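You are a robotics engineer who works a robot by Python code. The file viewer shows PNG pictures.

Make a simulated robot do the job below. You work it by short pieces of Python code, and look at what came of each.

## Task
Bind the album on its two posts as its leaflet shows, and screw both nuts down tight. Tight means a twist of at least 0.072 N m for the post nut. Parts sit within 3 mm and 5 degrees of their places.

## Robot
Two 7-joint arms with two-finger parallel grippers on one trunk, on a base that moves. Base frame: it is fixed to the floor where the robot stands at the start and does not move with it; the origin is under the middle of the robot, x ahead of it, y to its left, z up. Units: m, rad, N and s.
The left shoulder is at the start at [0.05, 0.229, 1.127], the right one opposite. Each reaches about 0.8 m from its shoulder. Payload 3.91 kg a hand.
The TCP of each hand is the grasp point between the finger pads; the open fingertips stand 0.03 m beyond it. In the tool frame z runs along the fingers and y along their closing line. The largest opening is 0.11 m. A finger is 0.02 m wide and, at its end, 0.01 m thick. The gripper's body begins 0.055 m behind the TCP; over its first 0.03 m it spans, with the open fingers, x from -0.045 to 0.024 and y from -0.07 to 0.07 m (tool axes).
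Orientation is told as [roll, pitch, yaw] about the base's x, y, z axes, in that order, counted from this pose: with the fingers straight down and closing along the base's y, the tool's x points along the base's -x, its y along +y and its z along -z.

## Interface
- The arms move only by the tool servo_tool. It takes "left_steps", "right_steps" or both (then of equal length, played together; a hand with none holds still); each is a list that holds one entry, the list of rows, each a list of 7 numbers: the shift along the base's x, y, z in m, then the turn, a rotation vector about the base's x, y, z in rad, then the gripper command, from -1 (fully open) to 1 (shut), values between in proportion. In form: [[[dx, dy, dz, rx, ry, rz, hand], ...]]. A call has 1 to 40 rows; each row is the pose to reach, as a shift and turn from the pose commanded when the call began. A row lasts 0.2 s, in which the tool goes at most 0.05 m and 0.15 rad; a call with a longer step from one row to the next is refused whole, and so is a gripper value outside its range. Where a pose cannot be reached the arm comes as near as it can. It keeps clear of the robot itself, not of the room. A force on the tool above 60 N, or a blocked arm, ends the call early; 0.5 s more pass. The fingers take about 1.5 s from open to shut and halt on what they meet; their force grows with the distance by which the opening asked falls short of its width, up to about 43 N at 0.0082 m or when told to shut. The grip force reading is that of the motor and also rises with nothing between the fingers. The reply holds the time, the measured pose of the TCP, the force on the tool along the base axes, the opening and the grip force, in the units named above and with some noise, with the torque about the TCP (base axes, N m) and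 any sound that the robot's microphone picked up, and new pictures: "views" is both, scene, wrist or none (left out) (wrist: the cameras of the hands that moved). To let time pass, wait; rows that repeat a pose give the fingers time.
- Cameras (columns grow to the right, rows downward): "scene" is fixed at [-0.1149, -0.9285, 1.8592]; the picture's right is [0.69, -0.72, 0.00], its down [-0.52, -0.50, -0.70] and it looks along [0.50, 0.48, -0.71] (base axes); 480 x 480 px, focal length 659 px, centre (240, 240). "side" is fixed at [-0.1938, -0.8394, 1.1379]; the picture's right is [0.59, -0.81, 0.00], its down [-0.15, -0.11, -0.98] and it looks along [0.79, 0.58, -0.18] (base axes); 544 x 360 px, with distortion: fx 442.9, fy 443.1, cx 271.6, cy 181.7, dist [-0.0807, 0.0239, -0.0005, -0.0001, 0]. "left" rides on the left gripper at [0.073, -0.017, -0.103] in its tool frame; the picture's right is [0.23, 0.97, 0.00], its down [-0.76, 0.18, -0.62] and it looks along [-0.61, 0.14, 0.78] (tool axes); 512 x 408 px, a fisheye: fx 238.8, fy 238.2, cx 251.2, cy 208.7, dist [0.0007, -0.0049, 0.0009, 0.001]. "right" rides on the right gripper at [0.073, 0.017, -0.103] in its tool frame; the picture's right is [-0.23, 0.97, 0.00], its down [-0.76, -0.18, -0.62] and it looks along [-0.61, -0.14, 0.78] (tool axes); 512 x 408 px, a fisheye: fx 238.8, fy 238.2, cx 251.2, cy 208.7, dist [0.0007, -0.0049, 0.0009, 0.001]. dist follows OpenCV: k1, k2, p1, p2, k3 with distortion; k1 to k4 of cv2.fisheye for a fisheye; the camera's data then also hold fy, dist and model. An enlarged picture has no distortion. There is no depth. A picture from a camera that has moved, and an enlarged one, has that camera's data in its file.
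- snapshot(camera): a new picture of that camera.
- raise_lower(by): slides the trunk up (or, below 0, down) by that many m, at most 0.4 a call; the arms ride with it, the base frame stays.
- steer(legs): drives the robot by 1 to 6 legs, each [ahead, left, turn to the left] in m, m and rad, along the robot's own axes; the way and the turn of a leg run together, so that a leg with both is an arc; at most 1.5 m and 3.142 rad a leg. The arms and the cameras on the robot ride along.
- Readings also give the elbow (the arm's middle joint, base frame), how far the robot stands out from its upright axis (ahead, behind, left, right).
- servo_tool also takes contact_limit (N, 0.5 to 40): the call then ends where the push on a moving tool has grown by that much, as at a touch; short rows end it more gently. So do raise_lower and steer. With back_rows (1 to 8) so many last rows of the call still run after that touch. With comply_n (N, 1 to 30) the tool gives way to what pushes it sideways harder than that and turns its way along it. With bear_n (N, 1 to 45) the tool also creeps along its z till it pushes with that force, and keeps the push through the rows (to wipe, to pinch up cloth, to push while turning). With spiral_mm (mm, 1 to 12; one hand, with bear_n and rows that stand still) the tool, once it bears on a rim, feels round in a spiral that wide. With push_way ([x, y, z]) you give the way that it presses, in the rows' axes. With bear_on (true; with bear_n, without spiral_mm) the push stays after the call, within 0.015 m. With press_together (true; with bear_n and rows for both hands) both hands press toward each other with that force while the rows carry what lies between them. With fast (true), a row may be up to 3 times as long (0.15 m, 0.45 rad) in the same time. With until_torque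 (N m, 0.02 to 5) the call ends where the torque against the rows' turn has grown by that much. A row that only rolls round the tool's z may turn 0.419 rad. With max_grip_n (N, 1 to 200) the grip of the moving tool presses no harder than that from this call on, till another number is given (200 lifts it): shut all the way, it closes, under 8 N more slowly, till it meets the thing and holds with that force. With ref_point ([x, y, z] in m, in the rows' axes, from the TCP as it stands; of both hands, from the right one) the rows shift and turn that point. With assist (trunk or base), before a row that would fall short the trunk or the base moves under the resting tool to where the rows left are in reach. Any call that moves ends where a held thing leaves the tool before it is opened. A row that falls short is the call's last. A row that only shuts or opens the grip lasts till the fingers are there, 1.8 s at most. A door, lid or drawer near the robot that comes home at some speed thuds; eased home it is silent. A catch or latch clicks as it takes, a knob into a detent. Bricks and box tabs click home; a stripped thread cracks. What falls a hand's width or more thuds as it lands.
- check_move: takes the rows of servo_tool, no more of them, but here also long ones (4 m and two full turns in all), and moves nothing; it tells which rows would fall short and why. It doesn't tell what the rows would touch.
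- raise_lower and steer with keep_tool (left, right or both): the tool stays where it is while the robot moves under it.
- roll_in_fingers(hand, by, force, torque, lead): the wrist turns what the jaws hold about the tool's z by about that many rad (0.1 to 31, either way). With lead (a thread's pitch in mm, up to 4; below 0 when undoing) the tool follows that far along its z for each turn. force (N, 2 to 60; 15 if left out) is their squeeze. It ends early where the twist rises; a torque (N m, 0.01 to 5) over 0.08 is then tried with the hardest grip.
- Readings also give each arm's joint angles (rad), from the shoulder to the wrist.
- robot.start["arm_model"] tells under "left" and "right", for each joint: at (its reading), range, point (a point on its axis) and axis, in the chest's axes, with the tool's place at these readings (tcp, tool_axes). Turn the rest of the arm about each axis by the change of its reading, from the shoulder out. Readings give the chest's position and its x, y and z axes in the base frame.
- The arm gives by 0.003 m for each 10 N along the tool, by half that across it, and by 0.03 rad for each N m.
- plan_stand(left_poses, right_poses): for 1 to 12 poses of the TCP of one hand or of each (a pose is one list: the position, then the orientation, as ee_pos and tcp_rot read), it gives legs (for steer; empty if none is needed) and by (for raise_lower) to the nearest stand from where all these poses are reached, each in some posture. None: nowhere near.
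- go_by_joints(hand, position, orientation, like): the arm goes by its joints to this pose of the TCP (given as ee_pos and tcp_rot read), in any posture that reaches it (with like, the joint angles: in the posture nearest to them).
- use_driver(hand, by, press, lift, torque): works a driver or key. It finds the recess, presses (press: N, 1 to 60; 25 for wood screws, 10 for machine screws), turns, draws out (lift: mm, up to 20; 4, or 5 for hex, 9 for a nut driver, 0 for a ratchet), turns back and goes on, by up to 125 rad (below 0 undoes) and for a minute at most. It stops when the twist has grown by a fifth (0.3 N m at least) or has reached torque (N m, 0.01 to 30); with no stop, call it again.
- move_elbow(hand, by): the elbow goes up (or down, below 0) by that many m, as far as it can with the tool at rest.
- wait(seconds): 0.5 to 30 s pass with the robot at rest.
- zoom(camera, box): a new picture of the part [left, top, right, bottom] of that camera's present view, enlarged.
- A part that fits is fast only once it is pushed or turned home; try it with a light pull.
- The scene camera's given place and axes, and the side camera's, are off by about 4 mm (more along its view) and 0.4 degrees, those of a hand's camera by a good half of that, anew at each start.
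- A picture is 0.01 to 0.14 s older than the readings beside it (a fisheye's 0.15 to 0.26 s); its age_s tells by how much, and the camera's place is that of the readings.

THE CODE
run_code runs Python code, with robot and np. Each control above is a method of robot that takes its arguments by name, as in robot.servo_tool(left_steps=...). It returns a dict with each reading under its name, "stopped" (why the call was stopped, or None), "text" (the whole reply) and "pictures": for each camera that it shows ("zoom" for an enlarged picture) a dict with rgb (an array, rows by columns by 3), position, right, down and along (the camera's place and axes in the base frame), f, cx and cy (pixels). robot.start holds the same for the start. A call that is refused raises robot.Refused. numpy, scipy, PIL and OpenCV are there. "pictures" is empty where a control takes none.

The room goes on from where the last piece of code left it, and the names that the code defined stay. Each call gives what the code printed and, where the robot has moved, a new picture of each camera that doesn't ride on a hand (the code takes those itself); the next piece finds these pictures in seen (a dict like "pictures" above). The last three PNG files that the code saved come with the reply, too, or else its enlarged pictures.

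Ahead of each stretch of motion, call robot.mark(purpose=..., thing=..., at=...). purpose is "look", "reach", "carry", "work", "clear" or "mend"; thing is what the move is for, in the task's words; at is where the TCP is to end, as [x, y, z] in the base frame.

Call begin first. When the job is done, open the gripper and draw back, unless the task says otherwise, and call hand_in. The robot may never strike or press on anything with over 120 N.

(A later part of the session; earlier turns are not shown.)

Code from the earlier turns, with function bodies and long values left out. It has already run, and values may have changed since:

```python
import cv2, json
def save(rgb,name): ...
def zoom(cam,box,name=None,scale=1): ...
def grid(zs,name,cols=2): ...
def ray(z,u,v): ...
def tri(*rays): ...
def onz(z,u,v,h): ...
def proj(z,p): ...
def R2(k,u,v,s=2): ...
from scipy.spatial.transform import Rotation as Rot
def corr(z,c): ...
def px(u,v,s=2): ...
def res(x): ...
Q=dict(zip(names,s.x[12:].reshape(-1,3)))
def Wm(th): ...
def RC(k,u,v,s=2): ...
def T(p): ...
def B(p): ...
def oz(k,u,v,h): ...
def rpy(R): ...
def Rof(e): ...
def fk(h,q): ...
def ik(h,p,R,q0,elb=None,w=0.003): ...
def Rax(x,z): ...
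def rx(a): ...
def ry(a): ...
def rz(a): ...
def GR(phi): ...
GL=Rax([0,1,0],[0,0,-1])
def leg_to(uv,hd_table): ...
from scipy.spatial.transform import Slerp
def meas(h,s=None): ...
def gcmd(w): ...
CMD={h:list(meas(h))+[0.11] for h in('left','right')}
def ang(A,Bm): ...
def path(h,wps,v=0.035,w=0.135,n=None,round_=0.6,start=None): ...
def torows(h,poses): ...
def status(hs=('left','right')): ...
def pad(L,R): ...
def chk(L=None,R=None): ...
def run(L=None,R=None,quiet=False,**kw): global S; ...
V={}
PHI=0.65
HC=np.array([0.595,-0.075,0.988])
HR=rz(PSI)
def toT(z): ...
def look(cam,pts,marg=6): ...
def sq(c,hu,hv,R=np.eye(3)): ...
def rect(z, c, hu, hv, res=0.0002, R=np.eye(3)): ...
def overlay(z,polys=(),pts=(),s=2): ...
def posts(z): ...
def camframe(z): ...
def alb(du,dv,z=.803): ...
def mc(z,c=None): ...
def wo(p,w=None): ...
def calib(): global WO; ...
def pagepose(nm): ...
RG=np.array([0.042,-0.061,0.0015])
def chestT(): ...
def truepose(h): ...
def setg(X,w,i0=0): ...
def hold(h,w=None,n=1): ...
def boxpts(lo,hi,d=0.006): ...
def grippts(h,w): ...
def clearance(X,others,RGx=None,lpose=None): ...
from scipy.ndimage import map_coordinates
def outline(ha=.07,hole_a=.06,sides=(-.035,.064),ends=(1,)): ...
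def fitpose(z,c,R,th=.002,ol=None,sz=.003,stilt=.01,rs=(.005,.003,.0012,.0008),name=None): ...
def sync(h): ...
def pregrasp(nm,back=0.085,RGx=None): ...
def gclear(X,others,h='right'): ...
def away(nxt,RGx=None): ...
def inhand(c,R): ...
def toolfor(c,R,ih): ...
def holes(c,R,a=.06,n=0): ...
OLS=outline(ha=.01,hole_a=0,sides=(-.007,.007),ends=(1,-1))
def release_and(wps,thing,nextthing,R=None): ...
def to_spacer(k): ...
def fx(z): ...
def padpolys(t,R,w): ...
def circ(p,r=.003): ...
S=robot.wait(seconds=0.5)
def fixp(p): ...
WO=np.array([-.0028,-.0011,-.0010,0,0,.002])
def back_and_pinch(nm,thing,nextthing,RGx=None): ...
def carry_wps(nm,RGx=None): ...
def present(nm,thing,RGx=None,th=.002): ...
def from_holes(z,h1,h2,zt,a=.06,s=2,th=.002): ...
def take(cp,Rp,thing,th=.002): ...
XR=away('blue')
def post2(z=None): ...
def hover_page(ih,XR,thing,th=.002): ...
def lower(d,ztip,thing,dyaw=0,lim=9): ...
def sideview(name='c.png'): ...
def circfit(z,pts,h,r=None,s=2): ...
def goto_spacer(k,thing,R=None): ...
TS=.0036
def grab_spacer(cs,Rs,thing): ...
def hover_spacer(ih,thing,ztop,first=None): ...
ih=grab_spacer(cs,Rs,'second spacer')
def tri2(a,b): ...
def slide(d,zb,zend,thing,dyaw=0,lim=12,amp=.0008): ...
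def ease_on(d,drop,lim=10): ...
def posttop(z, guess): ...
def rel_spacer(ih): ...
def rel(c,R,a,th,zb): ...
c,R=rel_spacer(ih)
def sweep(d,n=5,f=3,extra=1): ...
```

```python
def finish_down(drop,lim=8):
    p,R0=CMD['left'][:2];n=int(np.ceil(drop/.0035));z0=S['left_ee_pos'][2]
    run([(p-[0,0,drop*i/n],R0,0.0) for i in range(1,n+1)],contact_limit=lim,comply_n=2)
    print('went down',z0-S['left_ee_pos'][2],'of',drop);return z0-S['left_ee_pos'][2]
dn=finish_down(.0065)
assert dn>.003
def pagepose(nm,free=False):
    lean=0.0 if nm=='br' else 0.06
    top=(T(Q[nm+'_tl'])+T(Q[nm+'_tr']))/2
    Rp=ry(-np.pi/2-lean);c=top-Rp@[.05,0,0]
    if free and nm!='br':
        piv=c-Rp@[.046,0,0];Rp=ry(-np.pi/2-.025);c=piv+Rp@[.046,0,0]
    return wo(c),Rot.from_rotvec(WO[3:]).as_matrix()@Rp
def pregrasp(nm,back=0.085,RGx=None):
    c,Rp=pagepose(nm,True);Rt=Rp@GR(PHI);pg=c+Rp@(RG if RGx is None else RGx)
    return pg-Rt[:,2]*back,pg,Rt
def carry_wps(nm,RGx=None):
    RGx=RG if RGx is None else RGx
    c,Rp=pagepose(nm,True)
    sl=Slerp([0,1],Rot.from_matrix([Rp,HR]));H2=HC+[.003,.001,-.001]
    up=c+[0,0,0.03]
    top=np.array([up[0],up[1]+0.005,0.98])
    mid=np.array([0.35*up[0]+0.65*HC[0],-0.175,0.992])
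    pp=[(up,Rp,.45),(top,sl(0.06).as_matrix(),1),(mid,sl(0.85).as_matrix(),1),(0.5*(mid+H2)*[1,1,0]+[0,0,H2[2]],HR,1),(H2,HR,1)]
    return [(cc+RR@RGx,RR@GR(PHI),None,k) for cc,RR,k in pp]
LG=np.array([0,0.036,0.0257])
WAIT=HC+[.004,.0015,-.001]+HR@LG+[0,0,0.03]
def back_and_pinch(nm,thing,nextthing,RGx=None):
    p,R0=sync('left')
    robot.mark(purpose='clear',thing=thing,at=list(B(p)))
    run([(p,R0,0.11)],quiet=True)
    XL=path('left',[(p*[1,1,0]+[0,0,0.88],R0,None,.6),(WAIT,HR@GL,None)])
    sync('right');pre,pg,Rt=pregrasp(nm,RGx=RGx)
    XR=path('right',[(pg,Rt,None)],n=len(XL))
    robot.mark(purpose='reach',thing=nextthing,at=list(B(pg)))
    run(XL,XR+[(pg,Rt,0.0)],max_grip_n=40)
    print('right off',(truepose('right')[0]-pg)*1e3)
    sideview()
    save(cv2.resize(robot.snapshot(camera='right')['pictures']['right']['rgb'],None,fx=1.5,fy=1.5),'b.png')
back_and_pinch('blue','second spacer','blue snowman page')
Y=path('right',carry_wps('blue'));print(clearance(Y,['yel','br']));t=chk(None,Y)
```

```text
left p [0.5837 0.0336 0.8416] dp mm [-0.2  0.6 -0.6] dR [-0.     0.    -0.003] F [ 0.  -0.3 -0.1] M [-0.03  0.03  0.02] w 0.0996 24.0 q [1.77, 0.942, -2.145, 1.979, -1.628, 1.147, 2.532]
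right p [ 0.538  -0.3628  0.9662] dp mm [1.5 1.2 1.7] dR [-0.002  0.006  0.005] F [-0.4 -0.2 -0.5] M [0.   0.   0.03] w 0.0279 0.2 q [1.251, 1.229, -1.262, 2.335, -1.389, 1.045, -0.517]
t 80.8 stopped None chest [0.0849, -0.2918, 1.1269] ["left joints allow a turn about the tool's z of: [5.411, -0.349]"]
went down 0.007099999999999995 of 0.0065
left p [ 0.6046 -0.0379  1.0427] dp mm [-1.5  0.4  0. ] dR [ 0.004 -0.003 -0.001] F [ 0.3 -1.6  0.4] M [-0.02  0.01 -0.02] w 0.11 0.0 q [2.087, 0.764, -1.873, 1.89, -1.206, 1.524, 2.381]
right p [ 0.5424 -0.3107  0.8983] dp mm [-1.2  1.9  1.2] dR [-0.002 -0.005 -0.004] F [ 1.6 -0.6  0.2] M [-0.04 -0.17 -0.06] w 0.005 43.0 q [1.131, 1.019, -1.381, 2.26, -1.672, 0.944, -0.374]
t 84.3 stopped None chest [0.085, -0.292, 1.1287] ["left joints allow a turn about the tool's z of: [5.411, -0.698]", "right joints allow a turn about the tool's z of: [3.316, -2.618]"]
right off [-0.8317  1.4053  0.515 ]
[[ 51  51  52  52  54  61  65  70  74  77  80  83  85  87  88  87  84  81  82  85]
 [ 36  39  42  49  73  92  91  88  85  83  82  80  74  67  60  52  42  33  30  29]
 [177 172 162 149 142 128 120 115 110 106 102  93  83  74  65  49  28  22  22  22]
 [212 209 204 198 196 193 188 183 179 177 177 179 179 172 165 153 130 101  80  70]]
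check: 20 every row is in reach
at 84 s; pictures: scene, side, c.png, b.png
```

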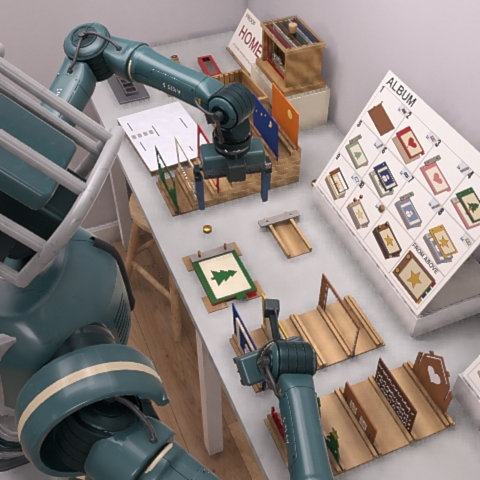

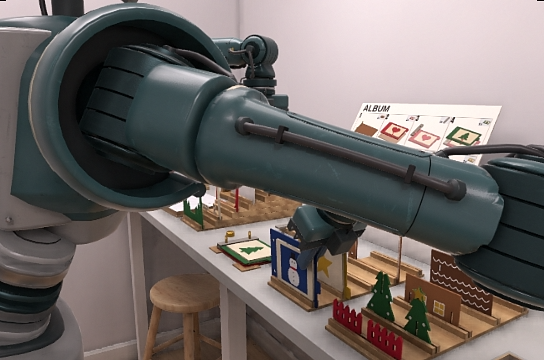

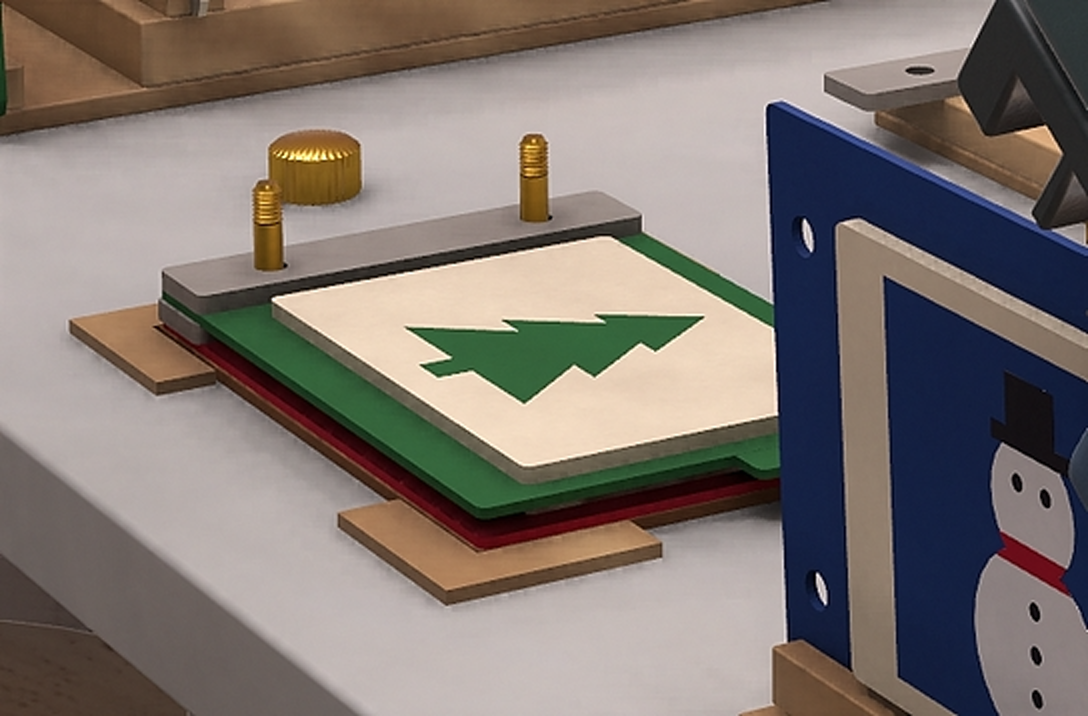

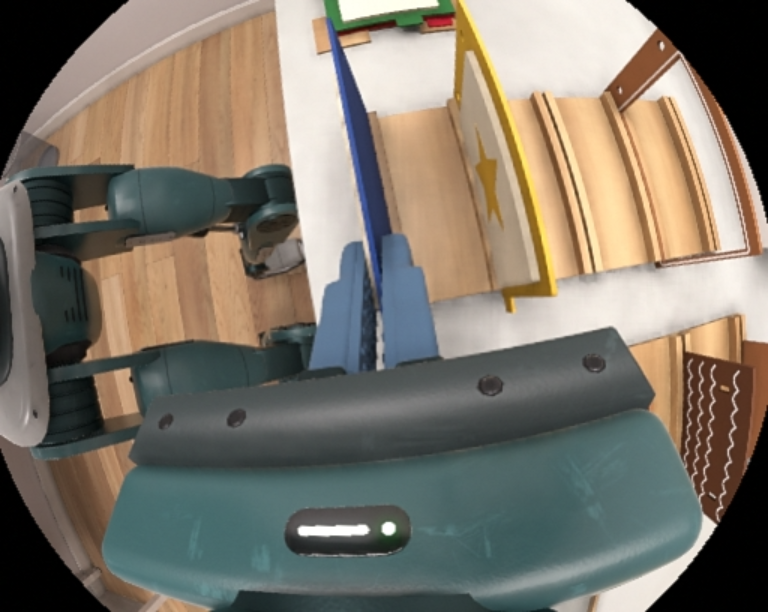

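```python
CMD['right'][0]=CMD['right'][0]+[-.001,0,0]
cp,Rp=present('blue','blue snowman page')
```

```text
left p [ 0.6045 -0.038   1.0428] dp mm [-1.7  0.2  0.1] dR [ 0.004 -0.003 -0.001] F [ 0.2 -0.3 -0.1] M [-0.    0.01  0.01] w 0.11 0.0 q [2.087, 0.764, -1.873, 1.89, -1.206, 1.524, 2.381]
right p [ 0.6262 -0.1402  0.9915] dp mm [-0.9  1.9  3. ] dR [ 0.005  0.003 -0.002] F [-0.8 -1.1  0.1] M [ 0.    0.   -0.01] w 0.005 42.4 q [1.152, 0.216, -1.272, 1.059, -0.445, 1.449, -0.035]
t 88.8 stopped None chest [0.0848, -0.292, 1.1286] ["right joints allow a turn about the tool's z of: [3.665, -3.142]"]
expected [ 0.5982 -0.0732  0.9905] [ 0.0026  0.0024 -0.205 ]
fit [ 0.5971 -0.0748  0.9886] rot [ 0.0049  0.0019 -0.2096] inl 104 / 112 med 0.27
at 89 s; pictures: scene, side, a.png
```

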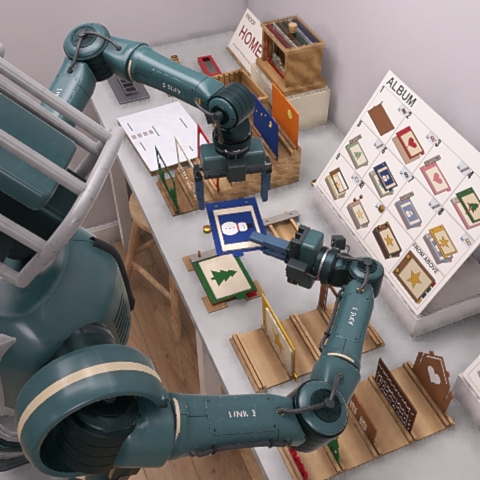

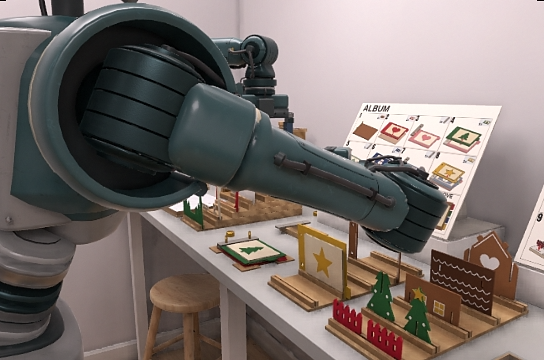

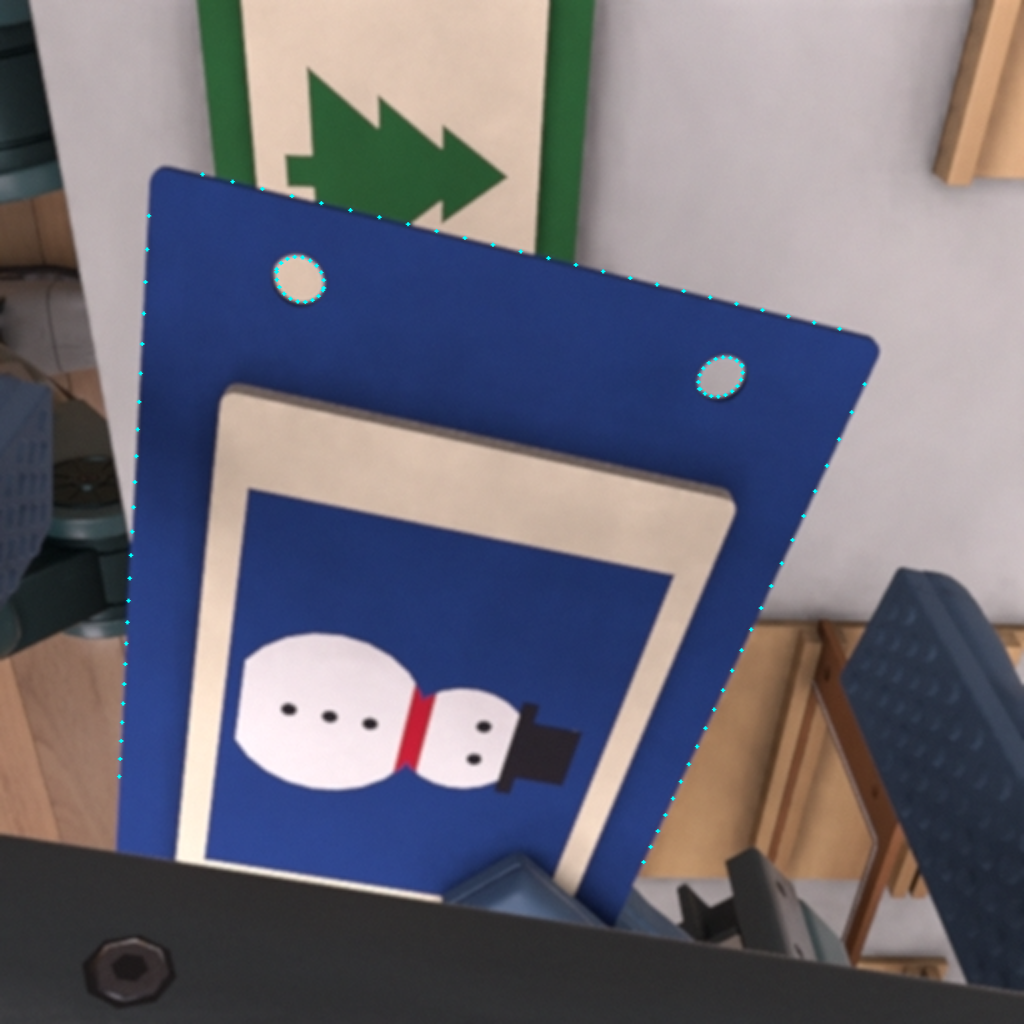

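```python
OLP=outline(sides=(-.005,.064))
def take(cp,Rp,thing,th=.002,gn=32):
    sync('left');Rp=rz(Rot.from_matrix(Rp).as_rotvec()[2]);tg=cp+Rp@LG
    X=path('left',[(tg+[0,0,.016],Rp@GL,None),(tg,Rp@GL,None)],v=0.012,round_=0.3)
    robot.mark(purpose='reach',thing=thing,at=list(B(tg)))
    run(X+[(tg,Rp@GL,0.11),(tg,Rp@GL,0.0),(tg,Rp@GL,0.0)],max_grip_n=gn)
    assert 0.097<S['left_grip_width']<0.101
    z=look('left',sq(cp+Rp@[0,.025,0],.06,.05,Rp));c,R=fitpose(mc(z),cp,Rp,th=th,ol=OLP,sz=.001,stilt=.003,rs=(.0024,.0012,.0008))
    ih=inhand(c,R);print('in hand',ih[0],Rot.from_matrix(GL@ih[1]).as_rotvec())
    z1=look('right',np.vstack([sq(cp,.055,.075,HR)[[0,2,3]],tg+HR@[.06,0,0]]))
    assert ih[0][2]<0.028
    robot.mark(purpose='clear',thing=thing,at=list(B(CMD['right'][0])))
    run(None,hold('right',0.028),quiet=True)
    z2=look('right',np.vstack([sq(cp,.055,.075,HR)[[0,2,3]],tg+HR@[.06,0,0]]));grid([z1,z2],'b.png')
    z=look('left',sq(cp+Rp@[0,.025,0],.06,.05,Rp));c,R=fitpose(mc(z),c,R,th=th,ol=OLP,sz=.001,stilt=.01,rs=(.0024,.0012,.0008),name='a.png')
    ih=inhand(c,R);print('in hand',ih[0],Rot.from_matrix(GL@ih[1]).as_rotvec())
    return ih
ih=take(cp,Rp,'blue snowman page')
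XR=away('yel')[1:];print(gclear(XR,['yel','br']))
```

```text
left p [ 0.605  -0.0403  1.0168] dp mm [ 0.4 -0.8  2.5] dR [-0.005 -0.001 -0.003] F [ 0.3  0.3 -0.4] M [-0.01 -0.01 -0.04] w 0.0988 26.1 q [2.039, 0.764, -1.89, 1.915, -1.25, 1.471, 2.391]
right p [ 0.6261 -0.1402  0.9915] dp mm [-1.   1.9  3. ] dR [ 0.005  0.003 -0.002] F [-0.1 -0.  -0.1] M [ 0.04 -0.03  0.  ] w 0.005 42.7 q [1.152, 0.216, -1.272, 1.061, -0.445, 1.449, -0.035]
t 91.4 stopped None chest [0.0848, -0.2919, 1.1286] ["left joints allow a turn about the tool's z of: [5.411, -0.873]"]
fit [ 0.597  -0.0742  0.9885] rot [ 0.0009  0.0003 -0.2142] inl 99 / 112 med 0.34
in hand [-0.0348 -0.0002  0.0281] [ 0.0049  0.0016 -0.0033]
Traceback (most recent call last):
  File "code57", line 19, in <module>
    ih=take(cp,Rp,'blue snowman page')
  File "code57", line 12, in take
    assert ih[0][2]<0.028
           ^^^^^^^^^^^^^^
AssertionError
at 91 s; pictures: scene, side, 283_zoom.png, 284_zoom.png, 285_zoom.png
```

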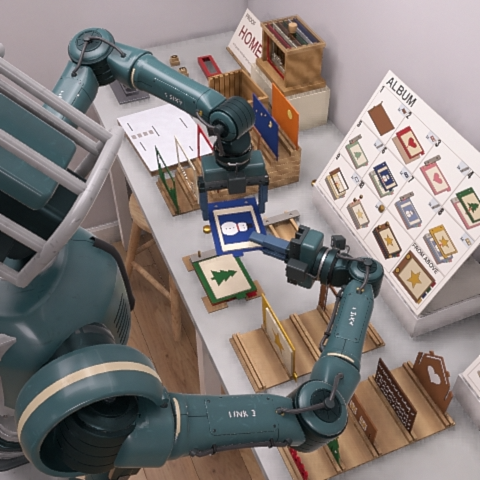

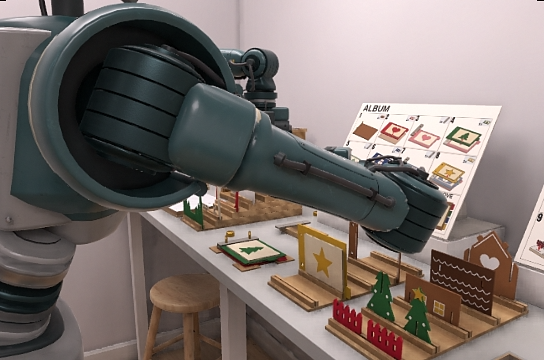

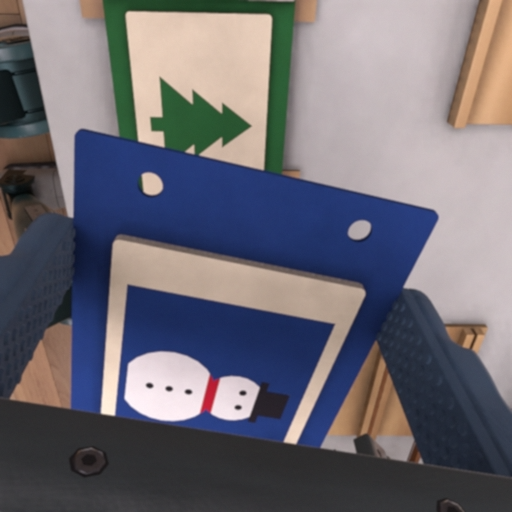

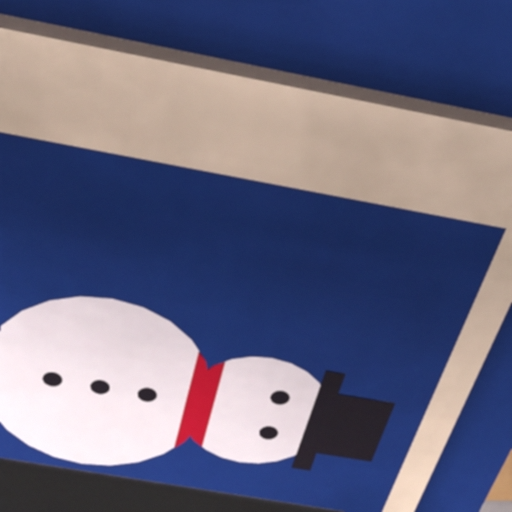

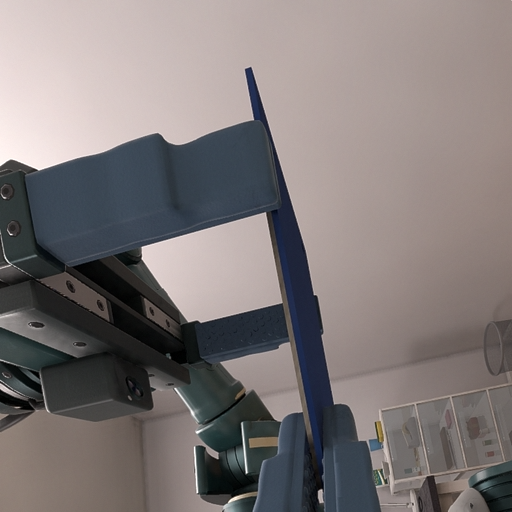

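```python
p,R0=CMD['left'][:2];tg=p+[0,0,-.003]
robot.mark(purpose='mend',thing='blue snowman page',at=list(B(tg)))
run([(p,R0,0.107),(p+[0,0,-.0015],R0,0.107),(tg,R0,0.107),(tg,R0,0.107),(tg,R0,0.0),(tg,R0,0.0)])
def after_take(cp,Rp,thing,th=.002):
    tg=CMD['left'][0]
    assert 0.097<S['left_grip_width']<0.101
    z=look('left',sq(cp+Rp@[0,.025,0],.06,.05,Rp));c,R=fitpose(mc(z),cp,Rp,th=th,ol=OLP,sz=.002,stilt=.003,rs=(.0024,.0012,.0008),name='a.png')
    ih=inhand(c,R);print('in hand',ih[0],Rot.from_matrix(GL@ih[1]).as_rotvec())
    z1=look('right',np.vstack([sq(cp,.055,.075,HR)[[0,2,3]],tg+HR@[.06,0,0]]));save(z1['rgb'],'b.png')
    assert ih[0][2]<0.0272
    robot.mark(purpose='clear',thing=thing,at=list(B(CMD['right'][0])))
    run(None,hold('right',0.028),quiet=True)
    z2=look('right',np.vstack([sq(cp,.055,.075,HR)[[0,2,3]],tg+HR@[.06,0,0]]));grid([z1,z2],'b.png')
    z=look('left',sq(cp+Rp@[0,.025,0],.06,.05,Rp));c,R=fitpose(mc(z),c,R,th=th,ol=OLP,sz=.001,stilt=.01,rs=(.0024,.0012,.0008),name='a.png')
    ih=inhand(c,R);print('in hand',ih[0],Rot.from_matrix(GL@ih[1]).as_rotvec())
    return ih
ih=after_take(cp,Rp,'blue snowman page')
XR=away('yel')[1:];print(gclear(XR,['yel','br']))
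```

```text
left p [ 0.6033 -0.0393  1.0137] dp mm [-1.3  0.2  2.4] dR [-0.005 -0.001 -0.001] F [ 0.4 -0.7 -0.3] M [ 0.01 -0.01 -0.05] w 0.0989 26.1 q [2.033, 0.77, -1.894, 1.92, -1.258, 1.464, 2.391]
right p [ 0.6259 -0.1401  0.9915] dp mm [-1.1  2.1  3. ] dR [ 0.005  0.003 -0.   ] F [-0.7 -0.1  0.1] M [-0.02 -0.01  0.06] w 0.005 43.4 q [1.152, 0.216, -1.272, 1.059, -0.445, 1.45, -0.035]
t 93.6 stopped None chest [0.0849, -0.2919, 1.1286] ["left joints allow a turn about the tool's z of: [5.411, -0.873]"]
fit [ 0.5969 -0.0746  0.9891] rot [ 0.0056  0.0015 -0.2091] inl 102 / 112 med 0.32
in hand [-0.036  -0.0001  0.0244] [ 0.0096  0.0029 -0.0016]
fit [ 0.5967 -0.0745  0.9888] rot [ 0.0089 -0.0002 -0.2084] inl 104 / 112 med 0.28
in hand [-0.036  -0.0001  0.0245] [ 0.0124  0.001  -0.0012]
[26, 23, 23, 25, 31, 36, 42, 48, 48, 46, 43, 40, 38, 36, 35, 36, 38]
at 94 s; pictures: scene, side, b.png, a.png
```

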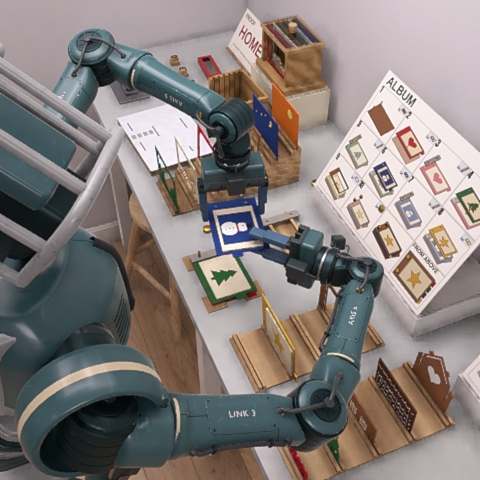

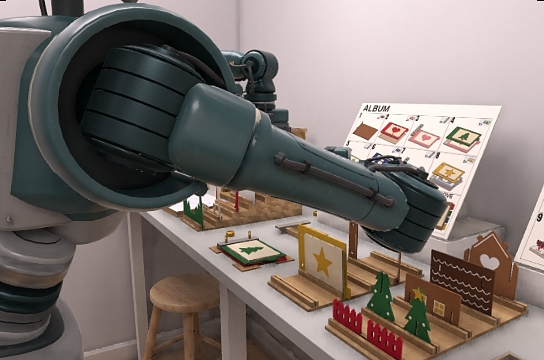

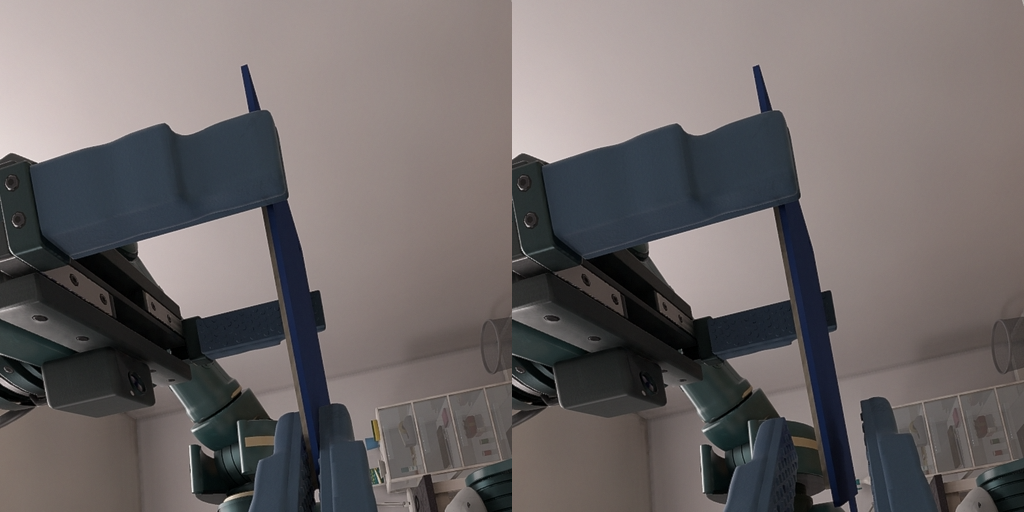

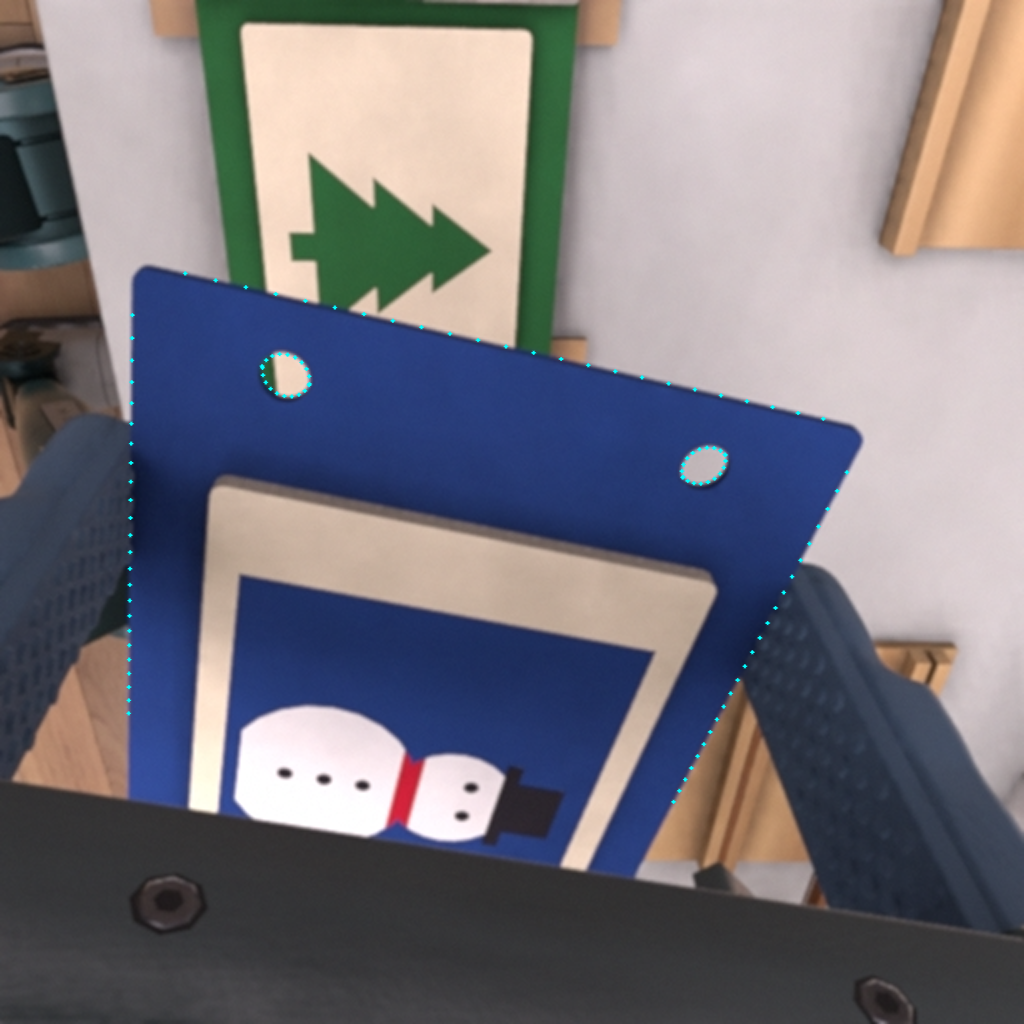

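```python
def sync(h):
    p,R=truepose(h);p2,R2_=meas(h)
    CMD[h][0]=(p+p2)/2;CMD[h][1]=Rot.from_matrix([R,R2_]).mean().as_matrix();return CMD[h][0],CMD[h][1]
PM=np.array([0.5835,0.0338,0.8318]);RA=rz(-0.002)
def rel(c,R,a,th,zb):
    hs=holes(c,R,a,-th/2);zs=[mc(look('left',sq(p,.008,.008),2)) for p in hs];V['ra'],V['rb']=zs;V['rh']=hs;V['rzb']=zb
    grid([{'rgb':overlay(z,[circ(h+[0,0,.8317-zb],.0018),circ(h+R[:,2]*th,.0033)],[],2)[256:896,192:832]} for z,h in zip(zs,hs)],'a.png')
def fixedviews():
    V['fs']=fx(look('scene',sq(PM,.055,.015)));V['fd']=fx(look('side',sq(PM,.055,.015)))
    save(overlay(V['fs']),'b.png');save(overlay(V['fd']),'c.png')
def pagefit(ih,th=.002):
    tl,Rl=truepose('left');cp=tl+Rl@ih[0];Rp=Rl@ih[1]
    z=look('left',sq(cp+[0,.03,0],.056,.046,Rp));V['pf']=mc(z)
    return fitpose(mc(z),cp,Rp,th=th,ol=OLP,sz=.001,stilt=.004,rs=(.0012,.001,.0008))
def hover_page(ih,XR,thing,th=.002):
    sync('left');ih0=(ih[0],GL.T)
    th_,Rh=toolfor(PM-RA@[0,.06,0]+[0,0,.003+th/2],RA,ih0)
    XL=hold('left',n=4)+path('left',[(th_+[0,-0.002,0.035],Rh,None),(th_,Rh,None,.35)])
    XL=XL+[XL[-1]]*2
    t=chk(XL,XR)
    assert 'every row' in t
    robot.mark(purpose='carry',thing=thing,at=list(B(th_)))
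    run(XL,XR)
    tl,Rl=truepose('left');print('off',(tl-th_)*1e3,Rot.from_matrix(Rl@GL.T).as_rotvec())
    cp,Rp=pagefit(ih,th);print('holes-posts mm',(holes(cp,Rp,n=-th/2)-post2())*1e3)
    rel(cp,Rp,.06,th,holes(cp,Rp,n=-th/2)[:,2].mean());fixedviews()
    return cp,Rp
cp,Rp=hover_page(ih,XR,'blue snowman page')
```

```text
check: 17 every row is in reach
left p [0.5834 0.0117 0.8607] dp mm [-0.1  2.   0.4] dR [-0.005  0.002 -0.002] F [0.3 0.5 0.1] M [0.02 0.02 0.01] w 0.0989 25.4 q [1.796, 0.902, -2.108, 2.004, -1.588, 1.183, 2.581]
right p [ 0.6015 -0.36    0.9653] dp mm [-2.2  3.9  0.6] dR [ 0.002 -0.001  0.004] F [0.4 0.2 0.1] M [-0.05  0.01 -0.03] w 0.0278 0.0 q [1.267, 1.084, -1.248, 2.07, -1.321, 1.127, -0.637]
t 98.1 stopped None chest [0.0847, -0.2916, 1.1279] ["left joints allow a turn about the tool's z of: [5.585, -0.349]", "right joints allow a turn about the tool's z of: [3.665, -2.269]"]
off [ 0.6122  2.6425 -1.4016] [-0.0045  0.0008 -0.0049]
fit [ 0.5839 -0.0236  0.8345] rot [ 0.0094  0.001  -0.0063] inl 94 / 112 med 0.24
holes-posts mm [[0.7545 2.7581 2.2692]
 [0.7534 2.4998 2.2086]]
at 98 s; pictures: scene, side, a.png, b.png, c.png
```

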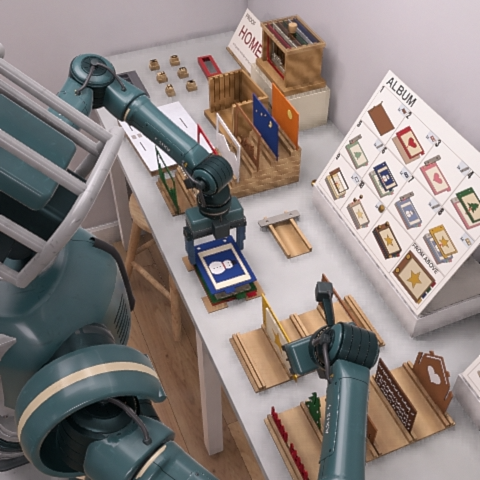

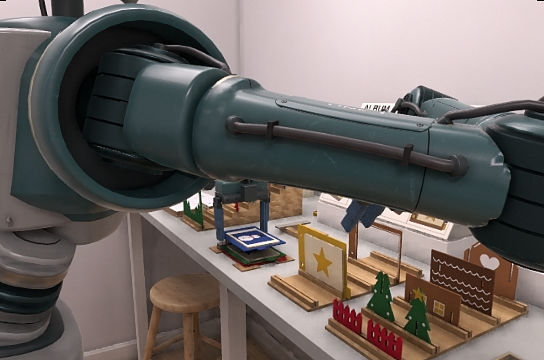

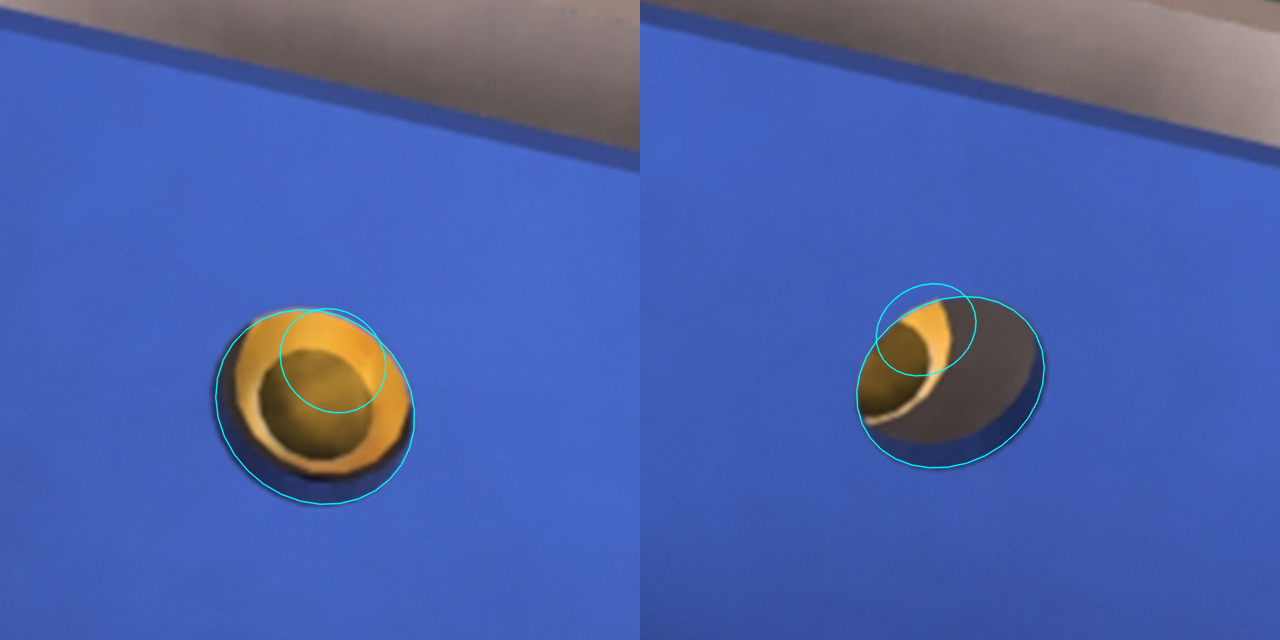

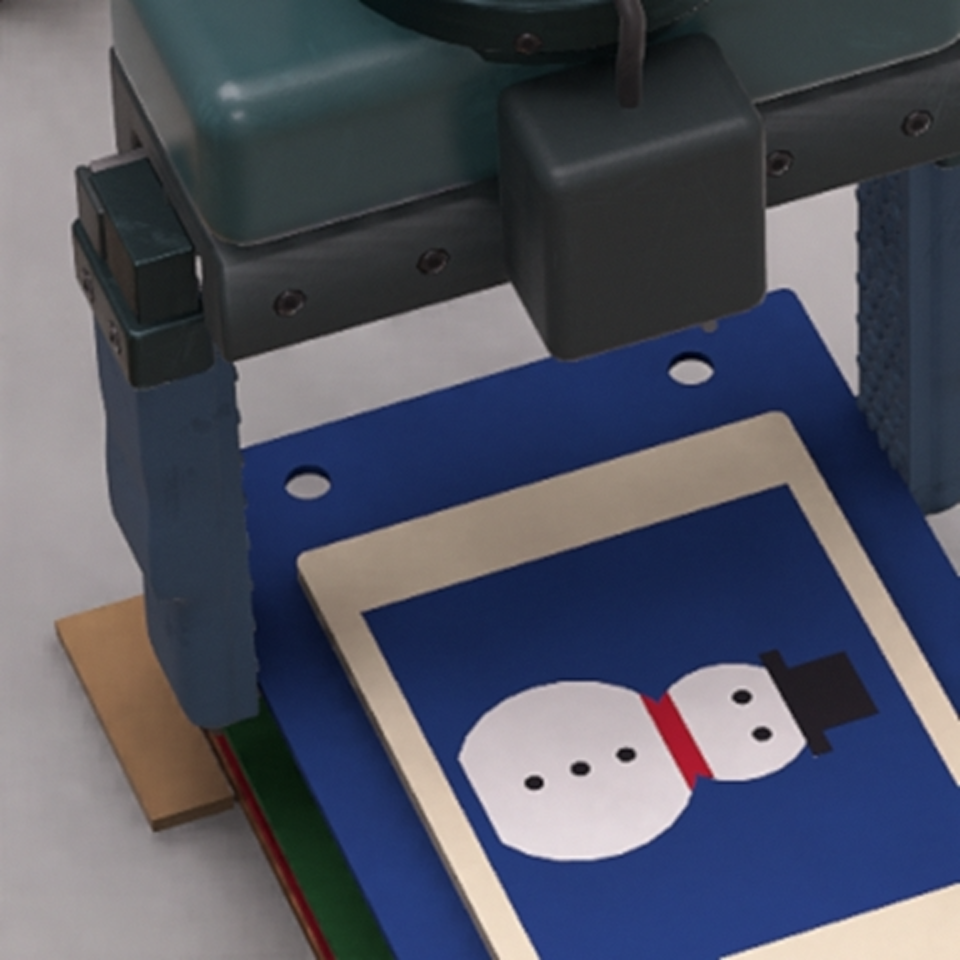

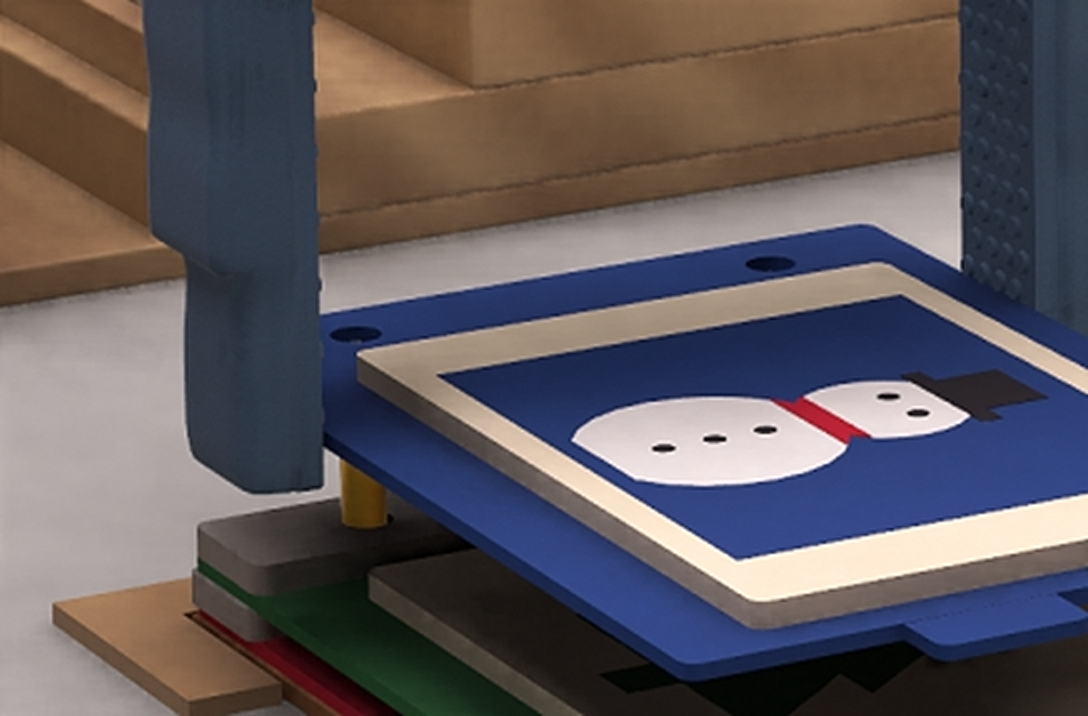

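```python
def relpick(c1,c2):
    out=[]
    for k,c,h in zip(('ra','rb'),(c1,(c2[0]-640,c2[1])),V['rh']):
        out.append([(onz(V[k],*px(c[0]+192,c[1]+256),h[2]-g)-h)[:2]*1e3 for g in GAPS])
    for i,g in enumerate(GAPS): print('gap',g,out[0][i].round(2),out[1][i].round(2))
GAPS=(.002,.003,.004,.005)
relpick((316,403),(880,367))
print(tri2((307.5,482),(355,334)),tri2((690.5,368),(770.5,264)))
```

```text
gap 0.002 [-0.37 -1.45] [-1.21 -1.6 ]
gap 0.003 [-0.47 -1.85] [-0.85 -2.01]
gap 0.004 [-0.57 -2.26] [-0.5  -2.42]
gap 0.005 [-0.66 -2.66] [-0.14 -2.83]
(array([0.5541, 0.0368, 0.8379]), array([0.0001, 0.0001])) (array([0.6141, 0.0367, 0.8379]), array([0., 0.]))
at 98 s; pictures: none, as the robot has not moved
```

```python
def onto(d,zb,thing,dyaw=0,zend=.8242,lim=7):
    p,R0=CMD['left'][:2];R1=rz(dyaw)@R0;o=p+[d[0]*1e-3,d[1]*1e-3,-zb]
    seq=[zb-.001,zb-.002]+list(np.linspace(zb-.002,zend,5)[1:])+[zend]
    X=[(o+[0,0,s],R1,0.0) for s in seq];z0=S['left_ee_pos'][2]
    robot.mark(purpose='carry',thing=thing,at=list(B(X[-1][0])))
    run(X,contact_limit=lim)
    print('went down',z0-S['left_ee_pos'][2],'of',zb-zend)
    return zb-(z0-S['left_ee_pos'][2])
zb=onto((-0.8,-2.3),.8358,'blue snowman page',-.002)
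cp,Rp=pagefit(ih);rel(cp,Rp,.06,.002,zb);fixedviews()
```

```text
left p [0.584  0.0078 0.8483] dp mm [ 1.2  0.4 -0.4] dR [ 0.     0.002 -0.   ] F [-0.6  1.2 -0.6] M [0.07 0.03 0.  ] w 0.0989 25.6 q [1.766, 0.881, -2.115, 1.995, -1.616, 1.164, 2.604]
right p [ 0.6017 -0.3597  0.9652] dp mm [-2.1  4.3  0.5] dR [0.002 0.003 0.003] F [-0.3 -0.3  0.5] M [ 0.   -0.01  0.  ] w 0.0278 0.0 q [1.267, 1.082, -1.248, 2.068, -1.318, 1.129, -0.637]
t 99.8 stopped None chest [0.0849, -0.2914, 1.1279] ["left joints allow a turn about the tool's z of: [5.585, -0.349]"]
went down 0.012399999999999967 of 0.011599999999999944
fit [ 0.583  -0.0281  0.8239] rot [ 0.0158  0.004  -0.0019] inl 69 / 112 med 0.49
at 100 s; pictures: scene, side, a.png, b.png, c.png
```

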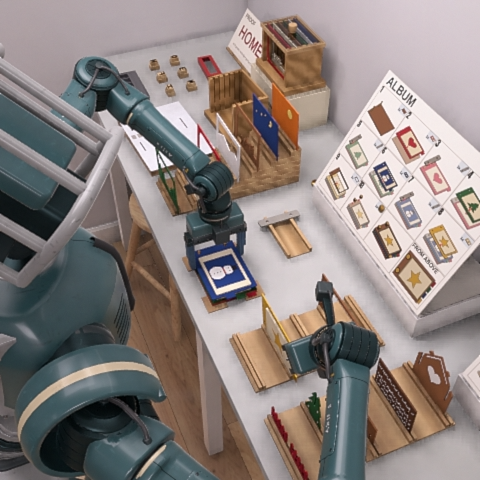

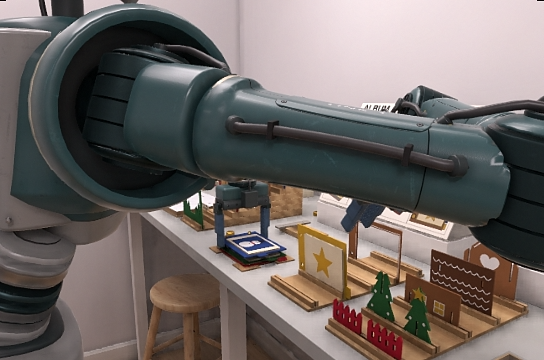

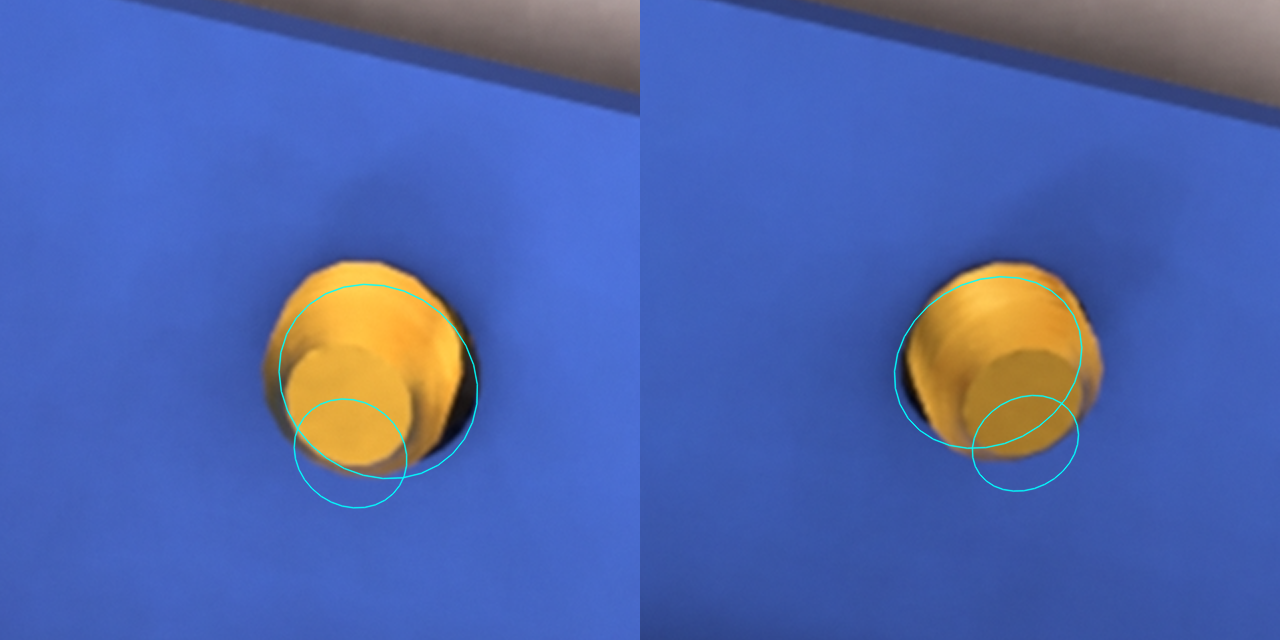

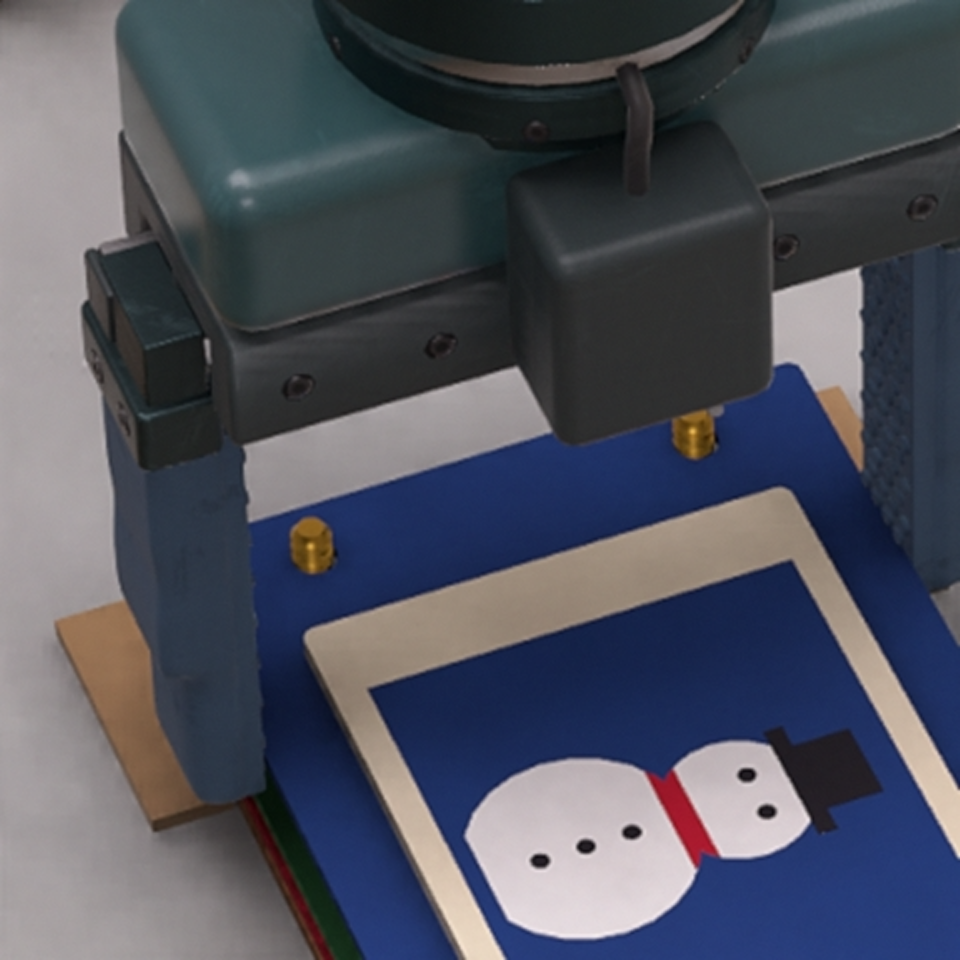

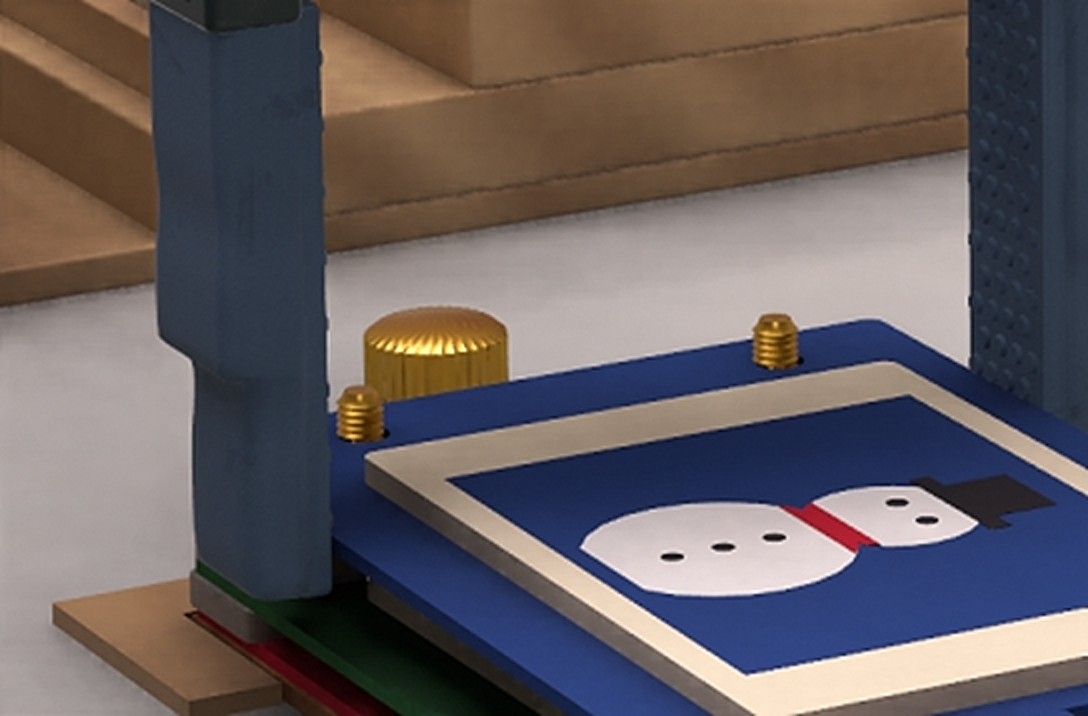

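```python
d=tri2((586,846),(723,547))[0]-tri2((580.5,768.5),(714,438.5))[0];pt=tri2((310,527),(359,390))[0]
h=np.array([0.5541,0.0368,0.8379])+d;print(d,h,pt,(pt-h)*1e3)
GAPS=(-.007,-.008);relpick((349,405),(1023,403))
o=(pt-h)[:2]*1e3
if o[1]>0.1: sweep((-0.35,1.1))
```

```text
[-0.0008 -0.0033 -0.0127] [0.5533 0.0335 0.8252] [0.5532 0.0341 0.8313] [-0.1428  0.6473  6.038 ]
gap -0.007 [-0.33  1.05] [-0.13  0.86]
gap -0.008 [-0.23  1.46] [-0.52  1.27]
left p [0.584  0.0078 0.8479] dp mm [ 1.6 -0.7 -0.8] dR [ 0.     0.002 -0.   ] F [-1.6  1.6  2.7] M [0.13 0.   0.01] w 0.0989 26.0 q [1.765, 0.883, -2.114, 1.995, -1.618, 1.164, 2.602]
right p [ 0.6015 -0.36    0.9651] dp mm [-2.3  4.   0.4] dR [0.002 0.003 0.003] F [-0.9 -0.2 -0.3] M [-0.04 -0.01 -0.02] w 0.0278 0.1 q [1.267, 1.082, -1.248, 2.068, -1.318, 1.129, -0.637]
t 101.2 stopped None chest [0.0847, -0.2916, 1.1279] ["left joints allow a turn about the tool's z of: [5.585, -0.349]"]
went down 0.00040000000000006697 [0.5833 0.0082 0.8482]
at 101 s; pictures: scene, side, b.png, c.png
```

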